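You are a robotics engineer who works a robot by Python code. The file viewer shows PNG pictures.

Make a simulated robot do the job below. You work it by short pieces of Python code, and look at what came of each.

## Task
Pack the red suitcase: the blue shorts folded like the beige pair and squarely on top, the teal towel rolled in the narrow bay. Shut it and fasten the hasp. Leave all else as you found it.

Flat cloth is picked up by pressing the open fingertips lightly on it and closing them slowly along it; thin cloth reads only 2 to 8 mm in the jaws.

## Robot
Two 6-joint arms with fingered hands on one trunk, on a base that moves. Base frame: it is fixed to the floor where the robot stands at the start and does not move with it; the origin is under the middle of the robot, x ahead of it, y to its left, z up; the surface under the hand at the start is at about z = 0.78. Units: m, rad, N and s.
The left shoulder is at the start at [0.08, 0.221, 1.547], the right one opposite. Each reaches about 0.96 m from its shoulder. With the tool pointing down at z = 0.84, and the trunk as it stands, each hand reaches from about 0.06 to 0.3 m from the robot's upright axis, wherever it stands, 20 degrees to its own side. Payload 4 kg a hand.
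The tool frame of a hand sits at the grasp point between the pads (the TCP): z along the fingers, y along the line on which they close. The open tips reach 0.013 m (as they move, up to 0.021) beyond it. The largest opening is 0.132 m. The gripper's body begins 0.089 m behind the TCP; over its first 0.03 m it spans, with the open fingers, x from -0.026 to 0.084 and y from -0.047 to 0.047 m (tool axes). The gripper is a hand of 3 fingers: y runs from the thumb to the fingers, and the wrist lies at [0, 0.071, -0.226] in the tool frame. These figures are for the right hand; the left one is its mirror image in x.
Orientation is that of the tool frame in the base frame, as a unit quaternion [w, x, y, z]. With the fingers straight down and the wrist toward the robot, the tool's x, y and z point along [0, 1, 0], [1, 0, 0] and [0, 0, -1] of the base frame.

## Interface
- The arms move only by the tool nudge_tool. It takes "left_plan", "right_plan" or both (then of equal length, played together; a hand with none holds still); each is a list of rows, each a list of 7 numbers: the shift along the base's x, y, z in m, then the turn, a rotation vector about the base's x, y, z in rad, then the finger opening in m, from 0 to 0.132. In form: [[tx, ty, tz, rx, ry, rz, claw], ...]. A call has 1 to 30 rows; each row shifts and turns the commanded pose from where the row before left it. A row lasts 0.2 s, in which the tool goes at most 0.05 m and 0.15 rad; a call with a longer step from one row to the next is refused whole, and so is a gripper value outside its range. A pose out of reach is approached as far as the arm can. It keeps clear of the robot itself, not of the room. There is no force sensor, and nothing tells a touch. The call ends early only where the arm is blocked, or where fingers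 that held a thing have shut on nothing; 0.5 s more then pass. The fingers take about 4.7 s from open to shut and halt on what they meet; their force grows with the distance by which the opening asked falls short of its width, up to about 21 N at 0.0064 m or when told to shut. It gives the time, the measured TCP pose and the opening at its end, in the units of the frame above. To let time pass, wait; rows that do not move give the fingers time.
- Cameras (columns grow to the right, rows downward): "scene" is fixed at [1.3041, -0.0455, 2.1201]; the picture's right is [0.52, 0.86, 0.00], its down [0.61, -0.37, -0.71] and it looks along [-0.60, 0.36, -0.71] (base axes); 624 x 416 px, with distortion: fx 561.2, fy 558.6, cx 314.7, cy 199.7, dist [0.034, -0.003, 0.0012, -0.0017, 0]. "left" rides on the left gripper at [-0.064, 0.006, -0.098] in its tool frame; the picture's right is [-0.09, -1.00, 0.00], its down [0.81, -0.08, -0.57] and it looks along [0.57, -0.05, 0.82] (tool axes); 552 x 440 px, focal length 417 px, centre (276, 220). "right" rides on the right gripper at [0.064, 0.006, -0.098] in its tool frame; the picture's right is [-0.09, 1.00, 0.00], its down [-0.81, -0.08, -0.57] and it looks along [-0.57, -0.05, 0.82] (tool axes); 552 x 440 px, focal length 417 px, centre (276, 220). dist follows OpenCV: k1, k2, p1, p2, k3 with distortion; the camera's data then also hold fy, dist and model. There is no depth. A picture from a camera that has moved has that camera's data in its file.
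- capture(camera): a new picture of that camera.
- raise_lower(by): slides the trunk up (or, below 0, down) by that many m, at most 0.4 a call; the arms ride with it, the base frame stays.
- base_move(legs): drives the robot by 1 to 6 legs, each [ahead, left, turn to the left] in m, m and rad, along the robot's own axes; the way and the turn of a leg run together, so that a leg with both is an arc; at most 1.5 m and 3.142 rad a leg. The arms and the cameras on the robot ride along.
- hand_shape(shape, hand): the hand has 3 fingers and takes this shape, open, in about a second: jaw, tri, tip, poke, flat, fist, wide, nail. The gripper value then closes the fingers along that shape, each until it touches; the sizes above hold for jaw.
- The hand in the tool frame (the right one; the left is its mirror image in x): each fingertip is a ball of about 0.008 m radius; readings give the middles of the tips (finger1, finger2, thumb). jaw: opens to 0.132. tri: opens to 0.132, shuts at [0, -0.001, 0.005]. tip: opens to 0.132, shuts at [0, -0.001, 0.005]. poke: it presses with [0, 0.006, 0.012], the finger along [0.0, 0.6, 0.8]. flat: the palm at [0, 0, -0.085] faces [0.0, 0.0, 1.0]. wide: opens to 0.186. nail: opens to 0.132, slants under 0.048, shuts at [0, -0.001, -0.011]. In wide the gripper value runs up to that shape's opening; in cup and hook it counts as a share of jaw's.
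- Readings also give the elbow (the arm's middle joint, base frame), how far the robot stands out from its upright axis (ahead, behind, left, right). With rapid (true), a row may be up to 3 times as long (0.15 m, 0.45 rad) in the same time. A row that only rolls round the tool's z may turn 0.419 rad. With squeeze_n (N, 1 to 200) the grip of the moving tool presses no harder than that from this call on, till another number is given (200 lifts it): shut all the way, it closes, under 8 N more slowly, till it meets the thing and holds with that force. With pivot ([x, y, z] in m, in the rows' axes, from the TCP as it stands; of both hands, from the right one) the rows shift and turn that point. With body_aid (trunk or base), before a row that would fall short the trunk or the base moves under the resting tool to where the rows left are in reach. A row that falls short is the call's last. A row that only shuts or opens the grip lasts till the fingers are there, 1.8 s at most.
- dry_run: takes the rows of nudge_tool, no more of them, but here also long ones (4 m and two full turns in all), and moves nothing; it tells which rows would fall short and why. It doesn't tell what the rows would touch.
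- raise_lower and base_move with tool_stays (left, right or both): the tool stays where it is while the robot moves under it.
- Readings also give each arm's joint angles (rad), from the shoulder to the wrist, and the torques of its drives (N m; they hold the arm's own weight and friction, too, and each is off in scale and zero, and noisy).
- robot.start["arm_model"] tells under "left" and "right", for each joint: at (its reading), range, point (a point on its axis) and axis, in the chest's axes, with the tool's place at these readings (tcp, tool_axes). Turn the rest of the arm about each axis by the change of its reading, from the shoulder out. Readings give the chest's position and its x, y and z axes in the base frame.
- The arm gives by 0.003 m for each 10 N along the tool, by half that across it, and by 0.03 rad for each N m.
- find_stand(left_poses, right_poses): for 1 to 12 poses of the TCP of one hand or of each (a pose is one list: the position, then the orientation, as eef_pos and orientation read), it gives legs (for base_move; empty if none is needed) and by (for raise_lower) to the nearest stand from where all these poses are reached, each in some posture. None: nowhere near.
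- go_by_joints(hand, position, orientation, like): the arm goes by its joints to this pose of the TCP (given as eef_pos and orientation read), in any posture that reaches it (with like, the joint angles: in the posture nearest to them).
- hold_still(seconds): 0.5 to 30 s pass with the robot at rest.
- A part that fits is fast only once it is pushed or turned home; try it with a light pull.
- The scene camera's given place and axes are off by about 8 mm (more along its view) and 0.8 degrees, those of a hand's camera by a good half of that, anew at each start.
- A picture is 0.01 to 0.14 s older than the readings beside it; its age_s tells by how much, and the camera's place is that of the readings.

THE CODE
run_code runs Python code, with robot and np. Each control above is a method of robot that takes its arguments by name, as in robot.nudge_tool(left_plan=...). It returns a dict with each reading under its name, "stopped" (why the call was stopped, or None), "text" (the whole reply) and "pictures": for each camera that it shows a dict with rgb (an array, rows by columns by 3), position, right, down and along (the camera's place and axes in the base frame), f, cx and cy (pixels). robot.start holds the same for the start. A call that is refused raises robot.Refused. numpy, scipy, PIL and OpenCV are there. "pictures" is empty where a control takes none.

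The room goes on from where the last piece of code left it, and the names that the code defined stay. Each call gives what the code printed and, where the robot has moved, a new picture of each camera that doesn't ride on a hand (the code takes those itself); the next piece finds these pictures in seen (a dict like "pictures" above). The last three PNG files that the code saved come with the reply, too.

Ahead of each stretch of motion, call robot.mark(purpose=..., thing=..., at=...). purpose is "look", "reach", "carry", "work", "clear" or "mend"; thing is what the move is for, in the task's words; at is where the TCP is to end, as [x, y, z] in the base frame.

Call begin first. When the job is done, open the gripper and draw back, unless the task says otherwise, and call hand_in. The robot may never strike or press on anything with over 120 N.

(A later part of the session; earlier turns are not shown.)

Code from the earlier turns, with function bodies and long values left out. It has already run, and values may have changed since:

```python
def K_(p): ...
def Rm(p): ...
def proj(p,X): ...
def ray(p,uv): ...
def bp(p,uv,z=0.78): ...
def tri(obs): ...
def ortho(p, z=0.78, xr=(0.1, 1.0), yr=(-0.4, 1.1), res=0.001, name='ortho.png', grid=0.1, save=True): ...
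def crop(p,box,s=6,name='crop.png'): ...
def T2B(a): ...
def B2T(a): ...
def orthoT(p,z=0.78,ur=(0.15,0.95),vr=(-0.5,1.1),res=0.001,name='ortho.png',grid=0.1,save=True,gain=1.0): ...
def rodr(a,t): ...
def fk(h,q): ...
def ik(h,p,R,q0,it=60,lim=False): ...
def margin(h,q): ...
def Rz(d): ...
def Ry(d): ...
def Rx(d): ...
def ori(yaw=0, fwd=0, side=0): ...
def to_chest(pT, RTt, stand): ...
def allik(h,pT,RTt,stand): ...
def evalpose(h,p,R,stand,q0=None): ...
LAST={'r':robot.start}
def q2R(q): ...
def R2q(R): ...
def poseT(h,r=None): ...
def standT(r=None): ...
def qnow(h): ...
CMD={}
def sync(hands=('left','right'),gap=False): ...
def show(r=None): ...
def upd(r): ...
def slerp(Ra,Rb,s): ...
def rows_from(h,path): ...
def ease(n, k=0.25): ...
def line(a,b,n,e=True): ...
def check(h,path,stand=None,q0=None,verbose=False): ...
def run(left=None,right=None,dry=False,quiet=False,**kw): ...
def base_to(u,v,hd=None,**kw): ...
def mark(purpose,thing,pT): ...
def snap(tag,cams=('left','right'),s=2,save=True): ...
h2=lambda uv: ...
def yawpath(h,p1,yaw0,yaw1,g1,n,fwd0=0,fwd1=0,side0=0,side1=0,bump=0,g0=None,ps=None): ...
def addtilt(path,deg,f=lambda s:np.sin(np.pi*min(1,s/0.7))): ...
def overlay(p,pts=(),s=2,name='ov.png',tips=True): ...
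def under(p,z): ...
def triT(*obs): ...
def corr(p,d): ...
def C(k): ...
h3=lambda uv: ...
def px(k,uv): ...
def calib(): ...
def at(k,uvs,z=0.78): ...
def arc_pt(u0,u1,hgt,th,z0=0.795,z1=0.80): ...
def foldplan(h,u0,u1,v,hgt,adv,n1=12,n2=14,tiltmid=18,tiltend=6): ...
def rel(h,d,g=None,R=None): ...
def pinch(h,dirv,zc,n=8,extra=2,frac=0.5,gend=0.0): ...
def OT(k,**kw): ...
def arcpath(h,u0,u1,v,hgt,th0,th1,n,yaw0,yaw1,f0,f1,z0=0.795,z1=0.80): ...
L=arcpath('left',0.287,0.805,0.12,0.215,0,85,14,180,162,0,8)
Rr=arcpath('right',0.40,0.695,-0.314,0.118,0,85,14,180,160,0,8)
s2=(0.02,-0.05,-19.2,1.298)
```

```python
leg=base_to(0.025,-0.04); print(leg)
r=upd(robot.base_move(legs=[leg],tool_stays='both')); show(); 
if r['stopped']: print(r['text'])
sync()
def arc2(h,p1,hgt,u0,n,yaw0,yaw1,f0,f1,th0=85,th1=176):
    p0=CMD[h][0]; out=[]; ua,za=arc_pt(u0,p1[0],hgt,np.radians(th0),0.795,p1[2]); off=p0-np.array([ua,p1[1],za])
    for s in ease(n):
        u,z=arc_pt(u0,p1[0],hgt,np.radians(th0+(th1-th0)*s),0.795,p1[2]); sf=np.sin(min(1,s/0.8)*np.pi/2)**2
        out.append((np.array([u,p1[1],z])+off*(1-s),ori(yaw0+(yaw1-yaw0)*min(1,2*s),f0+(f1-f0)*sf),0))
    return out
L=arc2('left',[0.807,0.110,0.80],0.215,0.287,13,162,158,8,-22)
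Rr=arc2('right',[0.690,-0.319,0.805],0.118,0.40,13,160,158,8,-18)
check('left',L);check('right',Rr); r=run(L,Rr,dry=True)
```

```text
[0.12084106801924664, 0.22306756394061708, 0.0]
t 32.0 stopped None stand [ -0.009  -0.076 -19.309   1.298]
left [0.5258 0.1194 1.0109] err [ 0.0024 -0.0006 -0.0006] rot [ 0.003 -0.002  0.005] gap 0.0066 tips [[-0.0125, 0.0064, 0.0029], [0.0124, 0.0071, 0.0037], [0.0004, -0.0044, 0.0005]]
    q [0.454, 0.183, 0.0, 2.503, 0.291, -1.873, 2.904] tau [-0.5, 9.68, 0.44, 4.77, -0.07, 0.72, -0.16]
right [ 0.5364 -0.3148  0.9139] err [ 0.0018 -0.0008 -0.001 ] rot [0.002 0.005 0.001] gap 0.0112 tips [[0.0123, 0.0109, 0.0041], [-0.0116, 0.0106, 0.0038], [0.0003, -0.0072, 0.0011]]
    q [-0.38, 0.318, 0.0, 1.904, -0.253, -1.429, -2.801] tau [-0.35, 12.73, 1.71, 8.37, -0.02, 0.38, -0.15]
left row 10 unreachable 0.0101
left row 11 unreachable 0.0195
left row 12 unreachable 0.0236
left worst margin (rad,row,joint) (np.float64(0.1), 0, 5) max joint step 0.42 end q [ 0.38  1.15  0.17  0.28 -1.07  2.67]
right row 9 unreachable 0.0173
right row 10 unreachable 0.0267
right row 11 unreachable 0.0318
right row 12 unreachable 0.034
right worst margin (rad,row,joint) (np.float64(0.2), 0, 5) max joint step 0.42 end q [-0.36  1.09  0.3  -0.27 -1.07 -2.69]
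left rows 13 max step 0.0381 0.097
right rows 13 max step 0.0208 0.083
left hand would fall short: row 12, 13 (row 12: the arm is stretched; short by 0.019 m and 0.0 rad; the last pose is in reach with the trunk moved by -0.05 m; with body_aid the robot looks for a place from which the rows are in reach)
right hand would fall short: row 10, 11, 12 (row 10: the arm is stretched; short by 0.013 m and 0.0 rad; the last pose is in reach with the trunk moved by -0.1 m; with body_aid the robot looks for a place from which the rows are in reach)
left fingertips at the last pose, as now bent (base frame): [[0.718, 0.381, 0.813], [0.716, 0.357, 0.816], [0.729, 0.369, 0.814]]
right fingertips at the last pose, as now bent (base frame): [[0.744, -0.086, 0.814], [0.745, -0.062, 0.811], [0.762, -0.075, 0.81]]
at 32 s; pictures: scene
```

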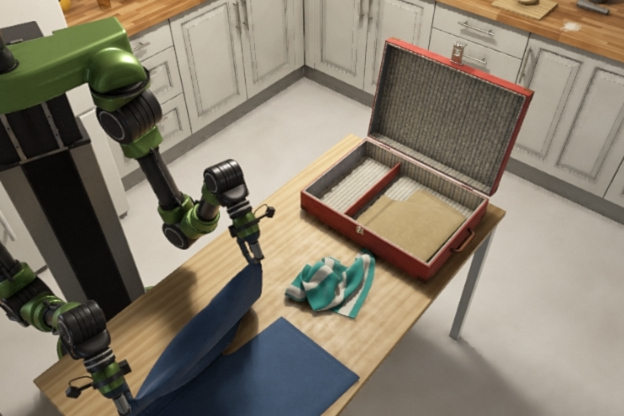

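```python
print(LAST['r']['text'][-300:])
def arc3(h,p1,hgt,u0,n,yaw0,yaw1,fk_,th0=85,th1=176):
    p0=CMD[h][0]; out=[]; ua,za=arc_pt(u0,p1[0],hgt,np.radians(th0),0.795,p1[2]); off=p0-np.array([ua,p1[1],za])
    from scipy.interpolate import PchipInterpolator
    F=PchipInterpolator(*zip(*fk_))
    for s in ease(n):
        u,z=arc_pt(u0,p1[0],hgt,np.radians(th0+(th1-th0)*s),0.795,p1[2])
        out.append((np.array([u,p1[1],z])+off*(1-s),ori(yaw0+(yaw1-yaw0)*s,float(F(s))),0))
    return out
L=arc3('left',[0.807,0.110,0.80],0.215,0.287,13,162,162,[(0,8),(0.55,-22),(1,-9)])
Rr=arc3('right',[0.690,-0.319,0.805],0.118,0.40,13,160,162,[(0,8),(0.5,-16),(1,-4)])
check('left',L);check('right',Rr); r=run(L,Rr,dry=True)
if 'fall short' not in r['text']:
    run(L,Rr); snap('f2',('left','right','scene'))
```

```text
t_elbow: [0.234, -0.24, 0.953]
trunk travel left (down, up): [-0.55, 0.29]
robot x, y, heading: [0.0129, -0.0802, -0.003]
stands out: [0.65, 0.29, 0.44, 0.31]
chest position: [0.0162, -0.0747, 1.2977]
chest axes: [[1.0, -0.0019, -0.0028], [0.0019, 1.0, -0.001], [0.0028, 0.001, 1.0]]
cut short: leg 1
left worst margin (rad,row,joint) (np.float64(0.0), 2, 4) max joint step 0.23 end q [ 0.38  0.81  0.83  0.24 -1.14  2.76]
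right worst margin (rad,row,joint) (np.float64(0.16), 4, 5) max joint step 0.19 end q [-0.36  0.85  0.73 -0.25 -1.   -2.74]
left rows 13 max step 0.0381 0.123
right rows 13 max step 0.0208 0.104
every row is in reach
left fingertips at the last pose, as now bent (base frame): [[0.718, 0.381, 0.813], [0.717, 0.357, 0.813], [0.73, 0.369, 0.815]]
right fingertips at the last pose, as now bent (base frame): [[0.745, -0.087, 0.81], [0.744, -0.063, 0.809], [0.763, -0.075, 0.811]]
t 35.4 stopped None stand [ -0.008  -0.076 -19.309   1.298]
left [0.806  0.1102 0.8149] err [-0.0004  0.0002  0.    ] rot [ 0.003 -0.001 -0.004] gap 0.0063 tips [[-0.0125, 0.0064, 0.0029], [0.0124, 0.0071, 0.0037], [0.0004, -0.0044, 0.0005]]
    q [0.377, 0.782, 0.0, 0.88, 0.239, -1.157, 2.759] tau [-0.22, 22.86, 0.14, 7.15, 0.05, 0.49, -0.05]
right [ 0.6896 -0.3191  0.8133] err [-0.     -0.0001  0.0003] rot [-0.001  0.004  0.   ] gap 0.0109 tips [[0.0123, 0.0109, 0.0041], [-0.0116, 0.0106, 0.0038], [-0.0003, -0.0067, 0.0001]]
    q [-0.358, 0.831, 0.0, 0.771, -0.25, -1.016, -2.747] tau [-0.4, 21.24, 1.65, 9.01, -0.03, 0.3, -0.08]
at 35 s; pictures: scene, f2_left.png, f2_right.png, f2_scene.png
```

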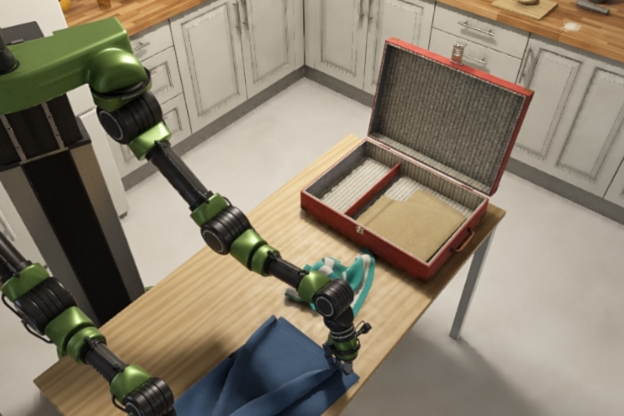

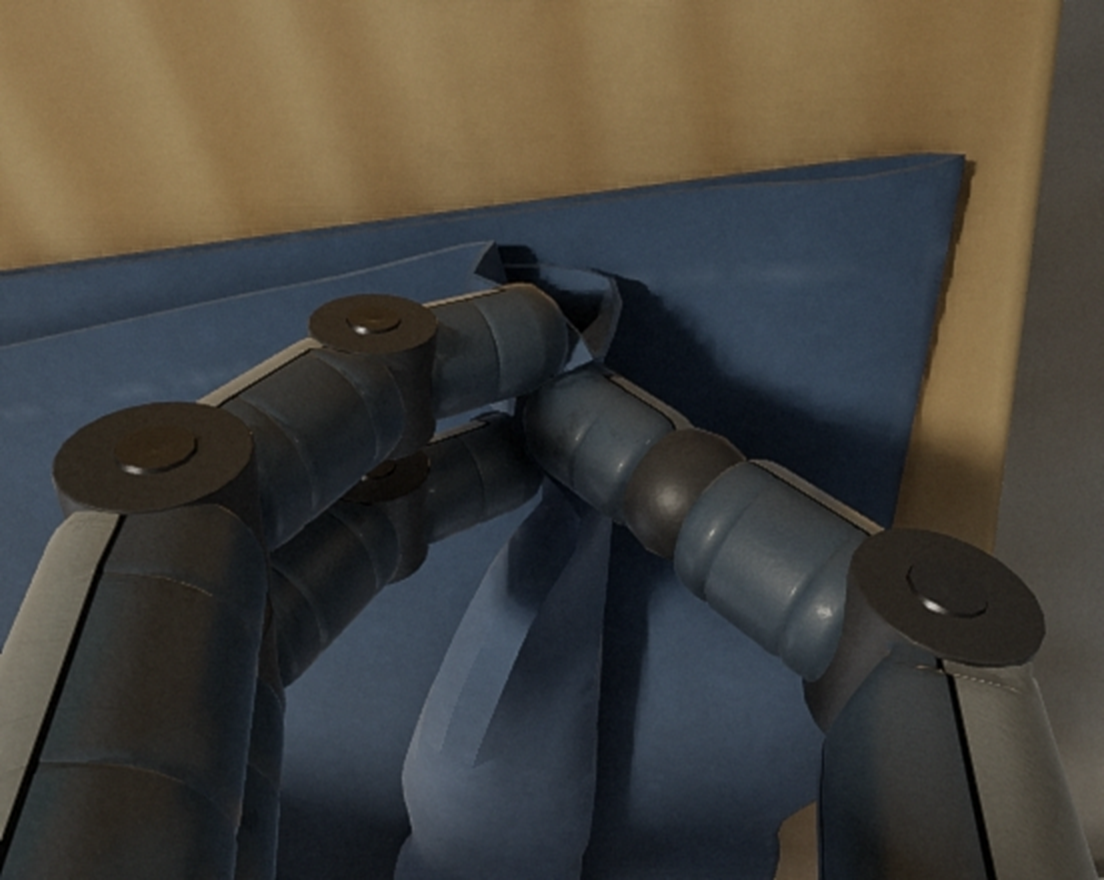

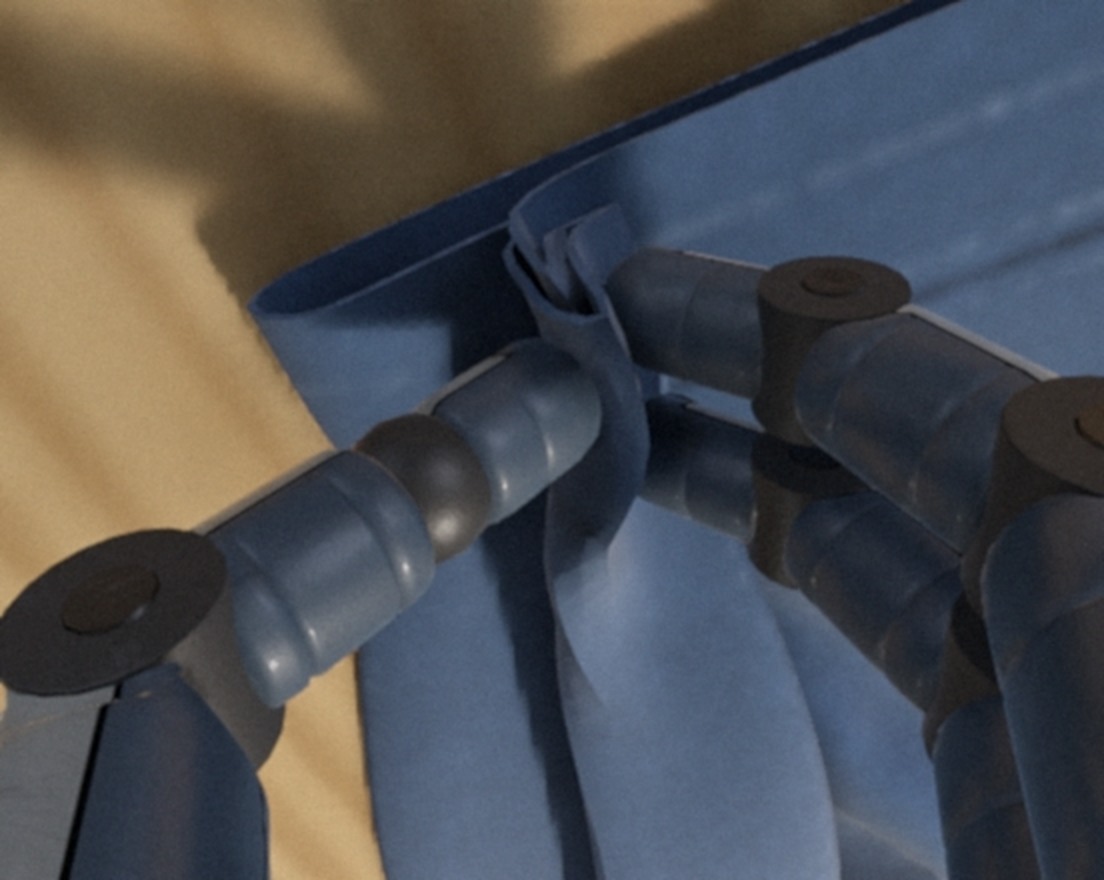

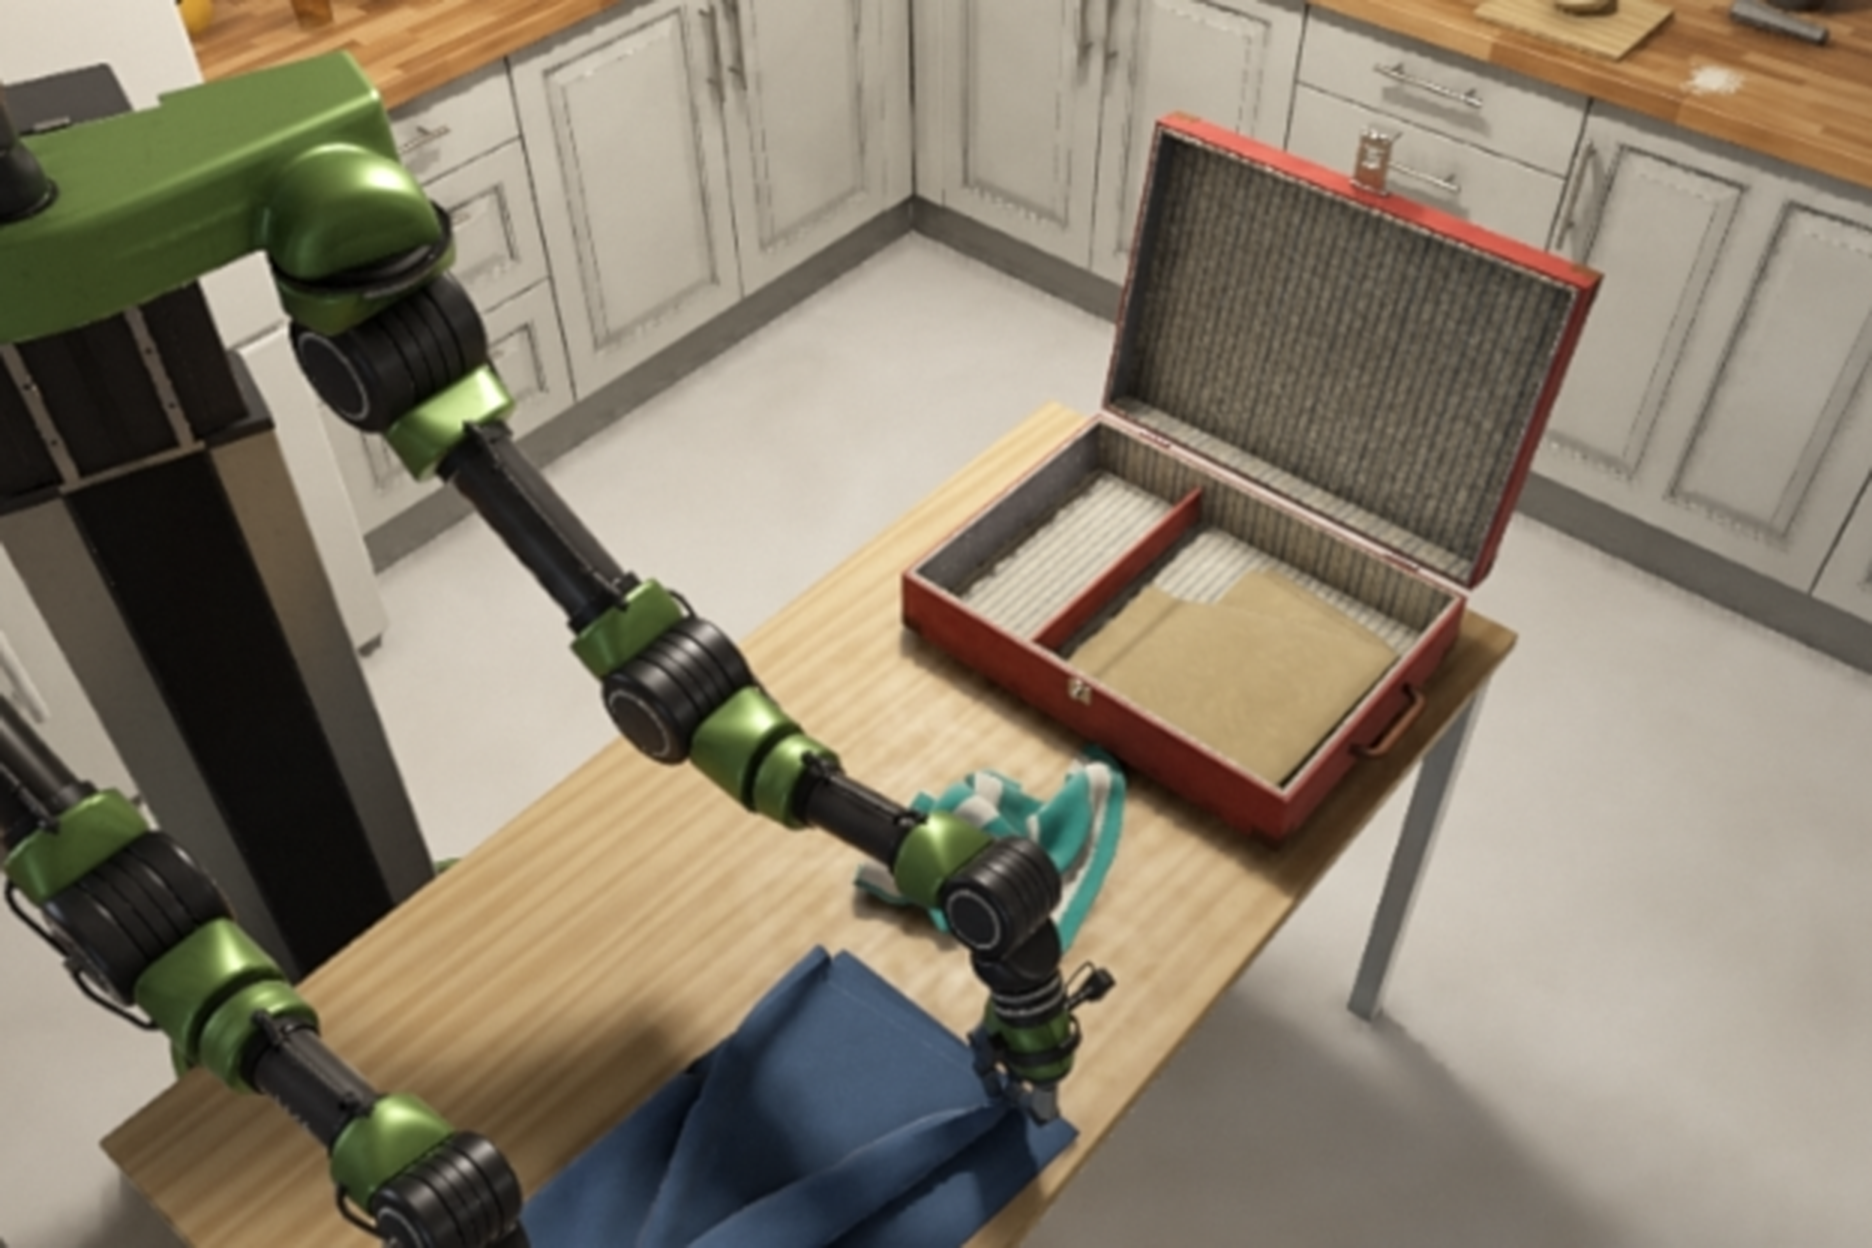

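```python
OT('f2s',z=0.79,ur=(0.4,0.95),vr=(-0.45,0.3),res=0.0006,name='a.png',grid=0.05,gain=1.5)
OT('f2l',z=0.787,ur=(0.4,0.95),vr=(-0.45,0.3),res=0.0006,name='b.png',grid=0.05,gain=1.5)
OT('f2r',z=0.787,ur=(0.4,0.95),vr=(-0.45,0.3),res=0.0006,name='c.png',grid=0.05,gain=1.2)
```

```text
at 35 s; pictures: a.png, b.png, c.png
```

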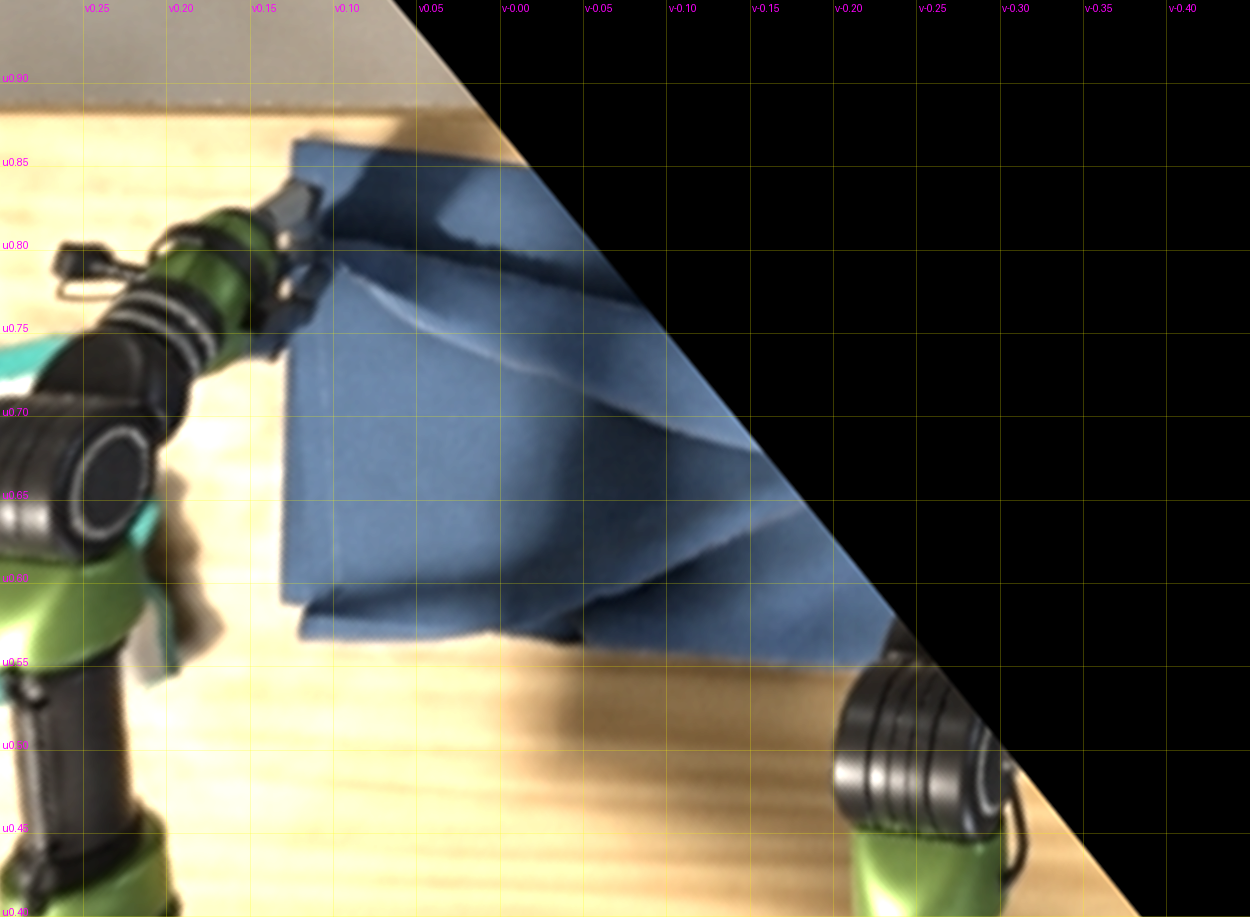

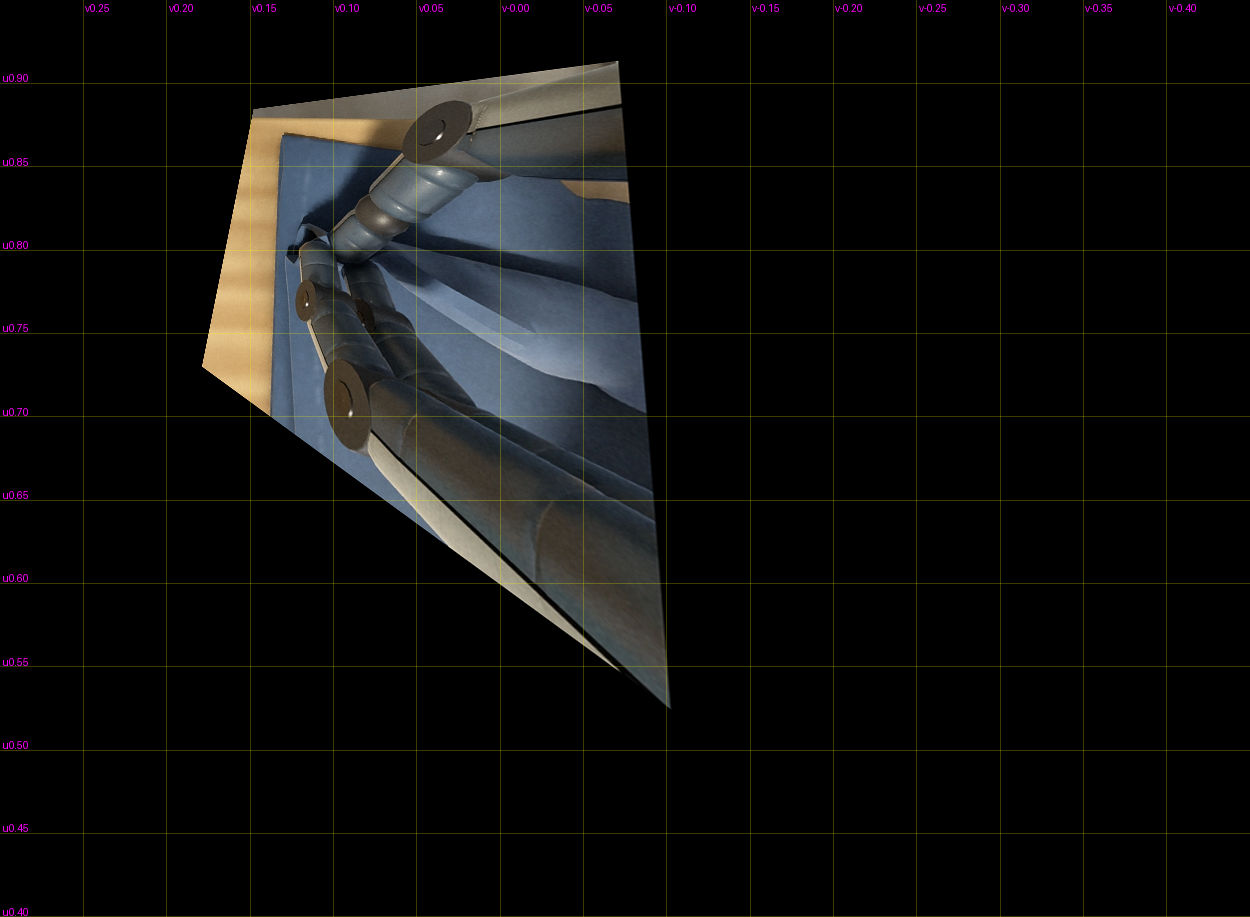

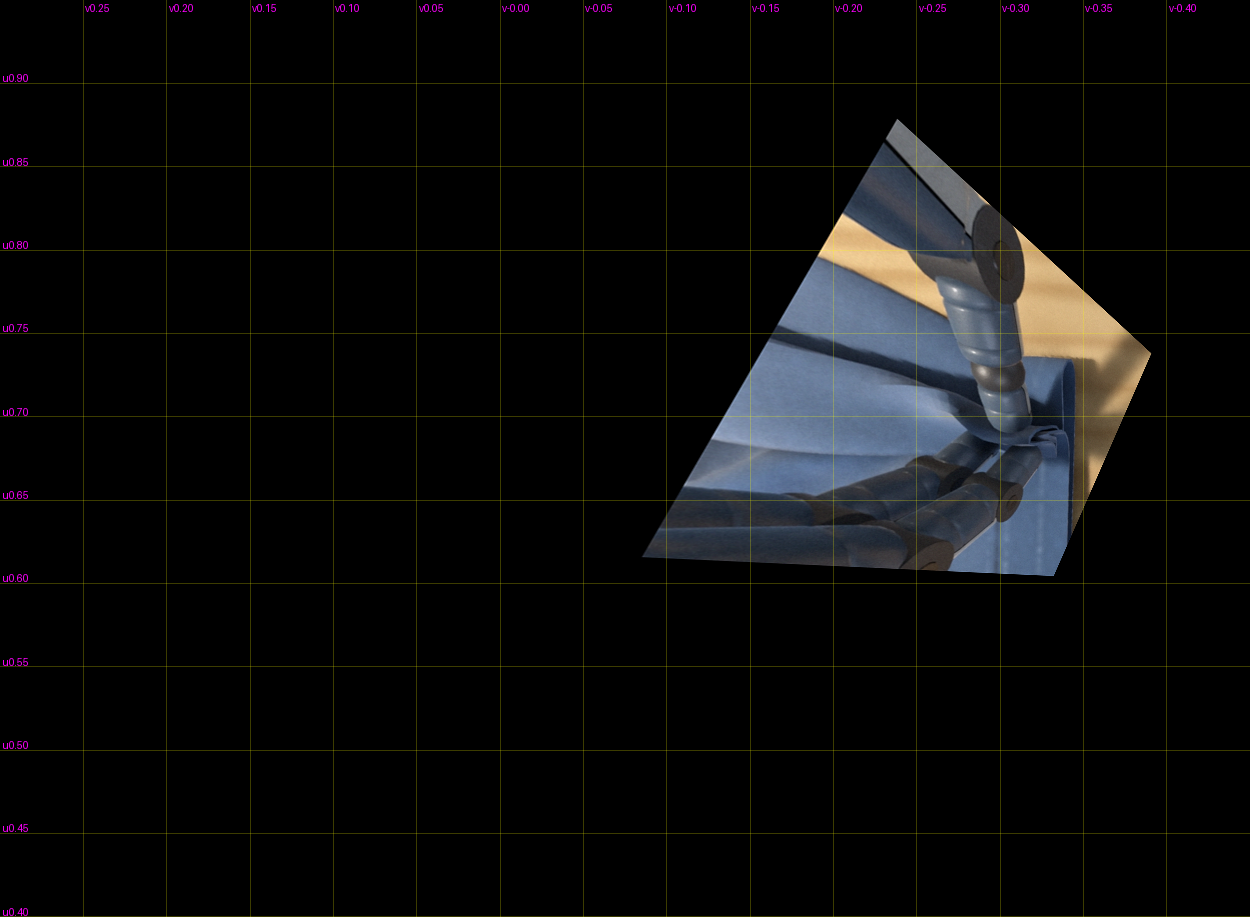

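```python
def seq(h,segs,e=True):
    a=CMD[h];out=[]
    for b,n in segs:
        out+=line(a,b,n,e); a=b
    return out
L=seq('left',[((np.array([0.816,0.115,0.808]),ori(162,-5),0),3)])+line((np.array([0.816,0.115,0.808]),ori(162,-5),0.006),(np.array([0.836,0.110,0.808]),ori(162,2),0.046),7,False)
Rr=seq('right',[((np.array([0.690,-0.320,0.810]),ori(162,-3),0),3)])+line((np.array([0.690,-0.320,0.810]),ori(162,-3),0.01),(np.array([0.708,-0.324,0.810]),ori(162,2),0.05),7,False)
check('left',L);check('right',Rr)
mark('clear','blue shorts',[0.836,0.11,0.808])
run(L,Rr); snap('f3',('left','right','scene'))
```

```text
left worst margin (rad,row,joint) (np.float64(0.25), 0, 5) max joint step 0.03 end q [ 0.38  0.74  0.9   0.28 -0.96  2.7 ]
right worst margin (rad,row,joint) (np.float64(0.26), 0, 5) max joint step 0.02 end q [-0.35  0.82  0.76 -0.27 -0.89 -2.72]
t 38.0 stopped None stand [ -0.008  -0.076 -19.309   1.298]
left [0.8349 0.1106 0.8077] err [-0.0011  0.0006 -0.0003] rot [-0.     0.004 -0.001] gap 0.0446 tips [[-0.0122, 0.0315, 0.0051], [0.0116, 0.0307, 0.0052], [0.0001, -0.032, 0.0028]]
    q [0.38, 0.728, 0.0, 0.927, 0.279, -0.972, 2.704] tau [0.05, 22.89, 0.37, 7.09, 0.12, 0.74, -0.07]
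right [ 0.7081 -0.3241  0.8102] err [ 0.0001 -0.0001  0.0002] rot [-0.003  0.004  0.   ] gap 0.0495 tips [[0.0113, 0.0331, 0.0052], [-0.0129, 0.0336, 0.0051], [0.0, -0.0346, 0.0041]]
    q [-0.351, 0.812, 0.0, 0.78, -0.269, -0.904, -2.721] tau [-0.86, 21.94, 1.73, 8.52, 0.0, 0.38, -0.02]
at 38 s; pictures: scene, f3_left.png, f3_right.png, f3_scene.png
```

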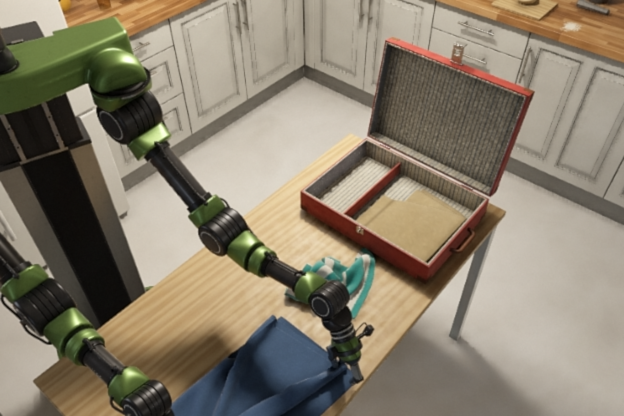

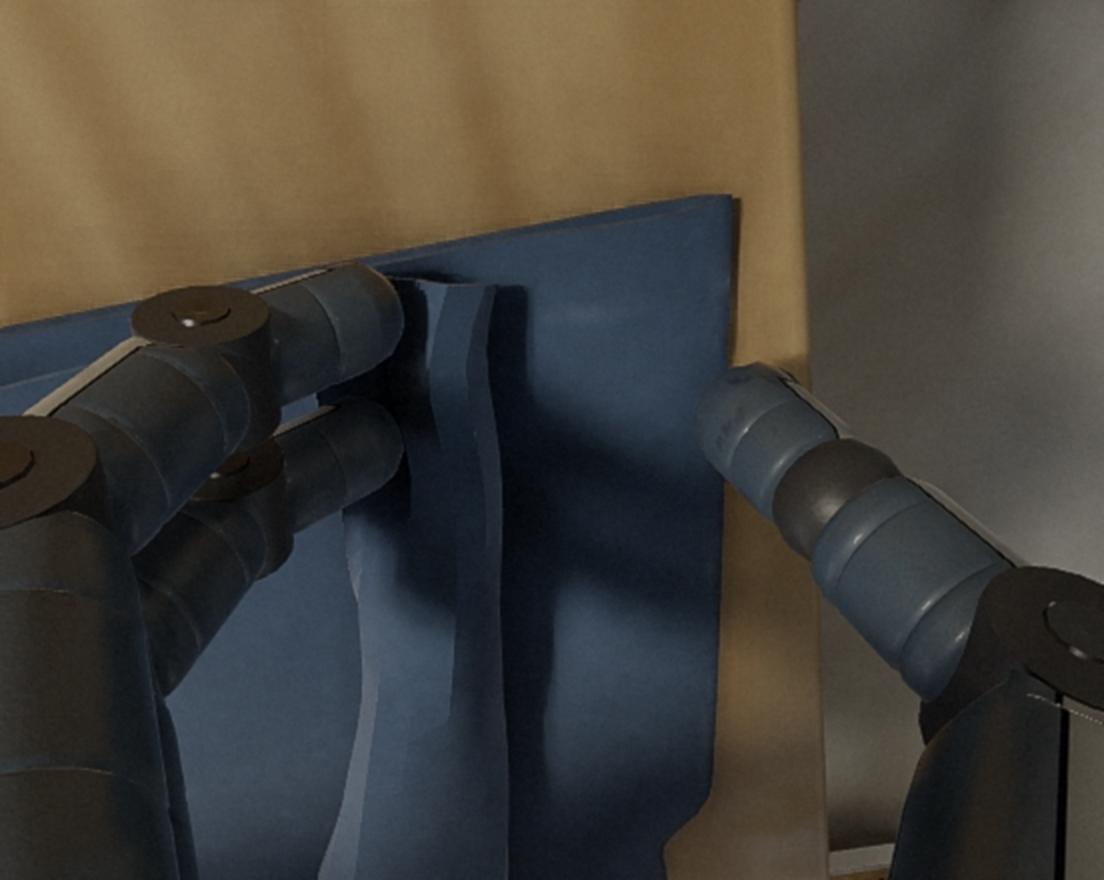

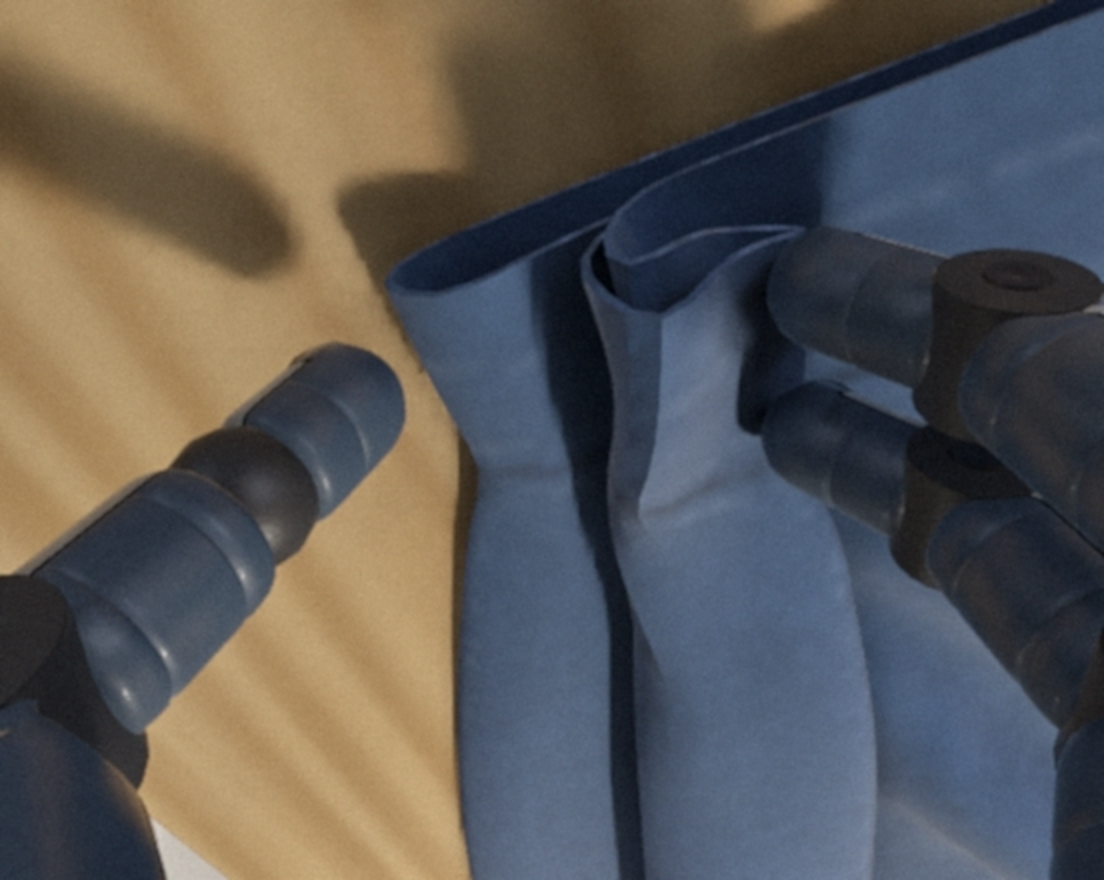

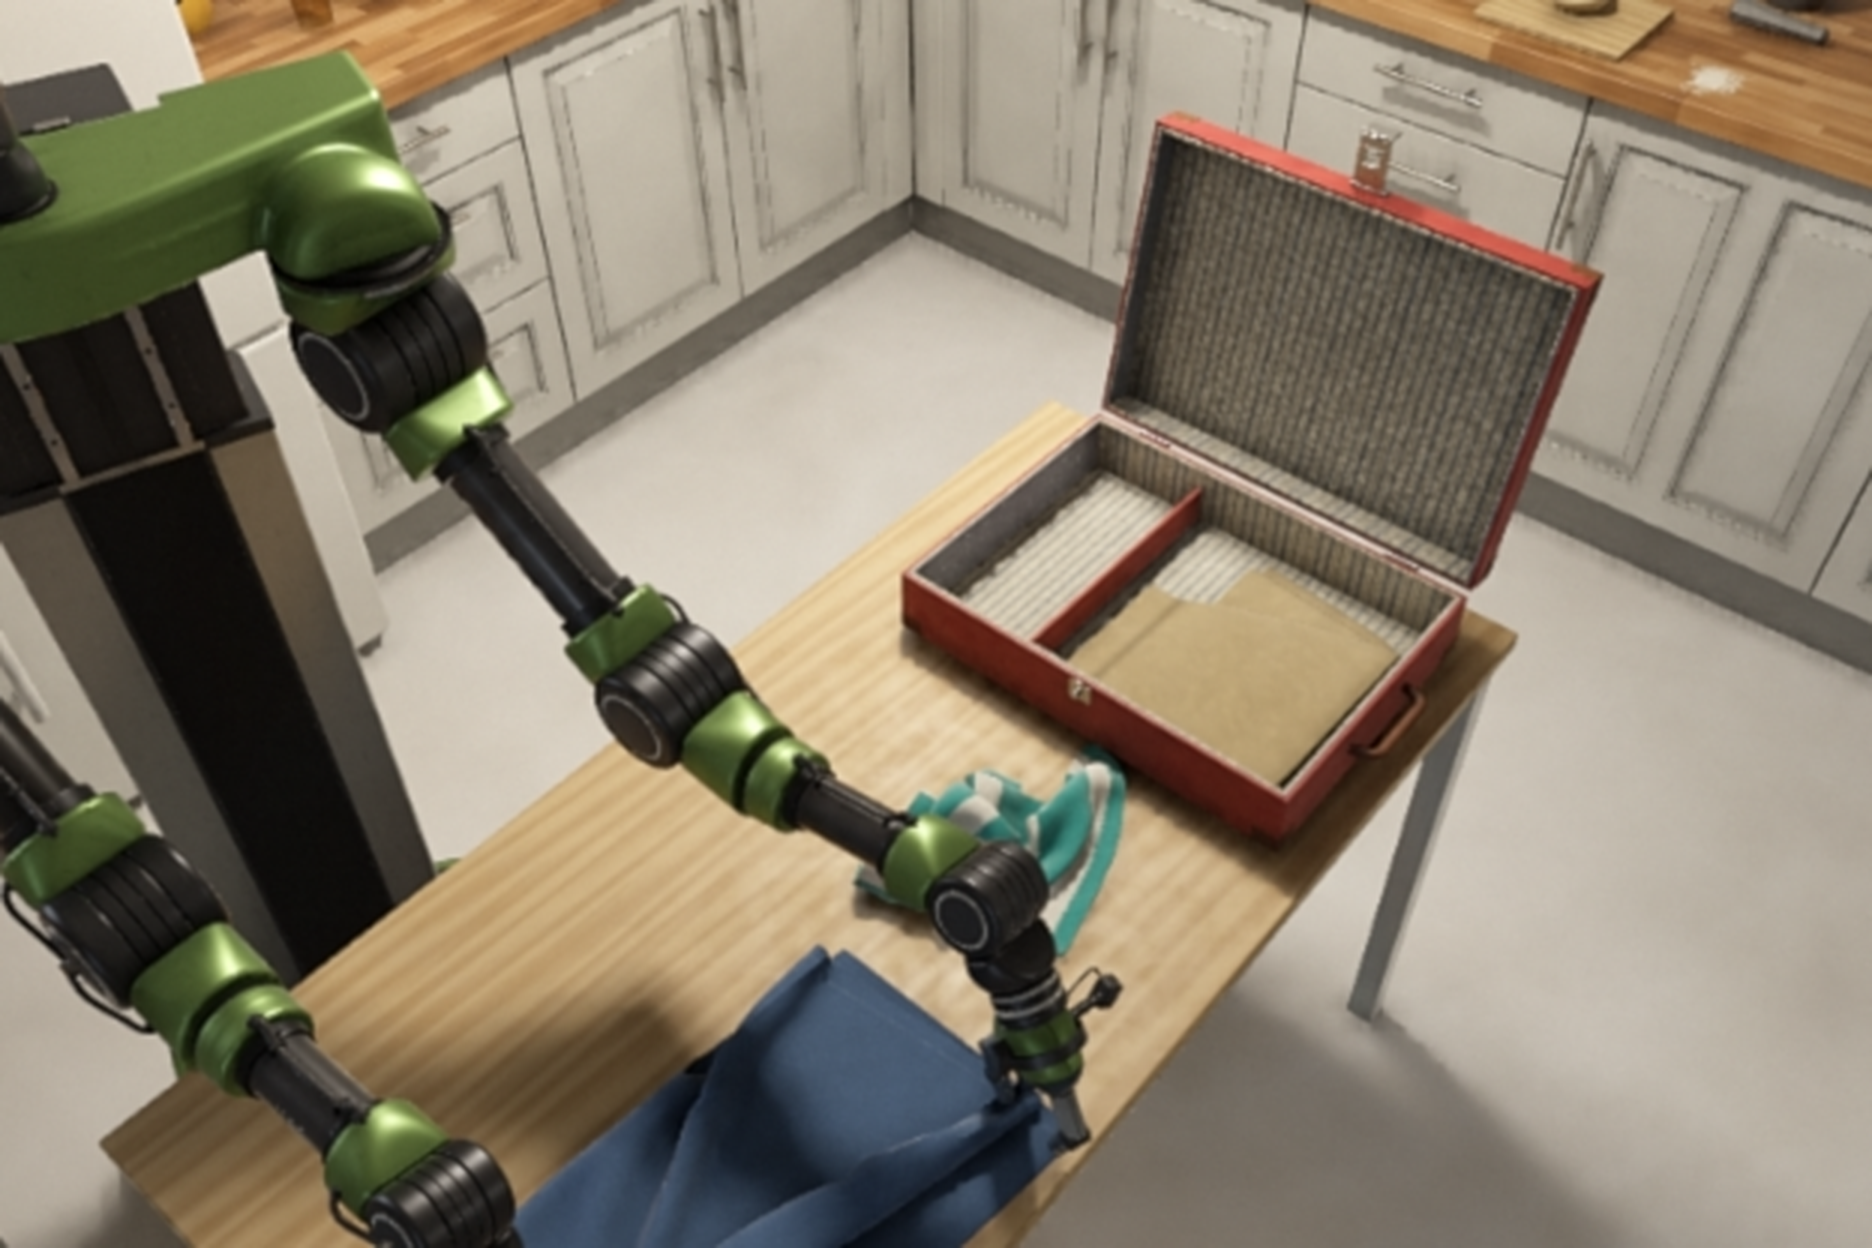

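```python
L=seq('left',[((np.array([0.897,0.108,0.8075]),ori(166,12),0.046),8)])
Rr=seq('right',[((np.array([0.772,-0.326,0.8115]),ori(166,14),0.05),8)])
check('left',L);check('right',Rr)
mark('work','blue shorts',[0.897,0.108,0.8075])
run(L,Rr); snap('f4',('left','right','scene'))
```

```text
left worst margin (rad,row,joint) (np.float64(0.3), 2, 5) max joint step 0.05 end q [ 0.37  0.86  0.62  0.31 -0.62  2.68]
right worst margin (rad,row,joint) (np.float64(0.29), 1, 5) max joint step 0.08 end q [-0.34  0.98  0.38 -0.36 -0.47 -2.63]
t 40.9 stopped None stand [ -0.008  -0.076 -19.309   1.298]
left [0.8958 0.1085 0.8071] err [-0.0012  0.0005 -0.0004] rot [ 0.001  0.002 -0.004] gap 0.0449 tips [[-0.0122, 0.0315, 0.0051], [0.0116, 0.0307, 0.0052], [0.0001, -0.032, 0.0028]]
    q [0.368, 0.838, 0.0, 0.675, 0.305, -0.646, 2.683] tau [-0.37, 24.25, 0.07, 7.3, 0.11, 0.72, 0.03]
right [ 0.7733 -0.3262  0.8108] err [ 0.0013 -0.0002 -0.0007] rot [-0.002  0.007  0.002] gap 0.0498 tips [[0.0113, 0.0331, 0.0052], [-0.0129, 0.0336, 0.0051], [0.0, -0.0346, 0.0041]]
    q [-0.339, 0.974, 0.0, 0.408, -0.344, -0.482, -2.646] tau [-0.96, 21.96, 1.78, 8.34, 0.11, 0.33, -0.11]
at 41 s; pictures: scene, f4_left.png, f4_right.png, f4_scene.png
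```

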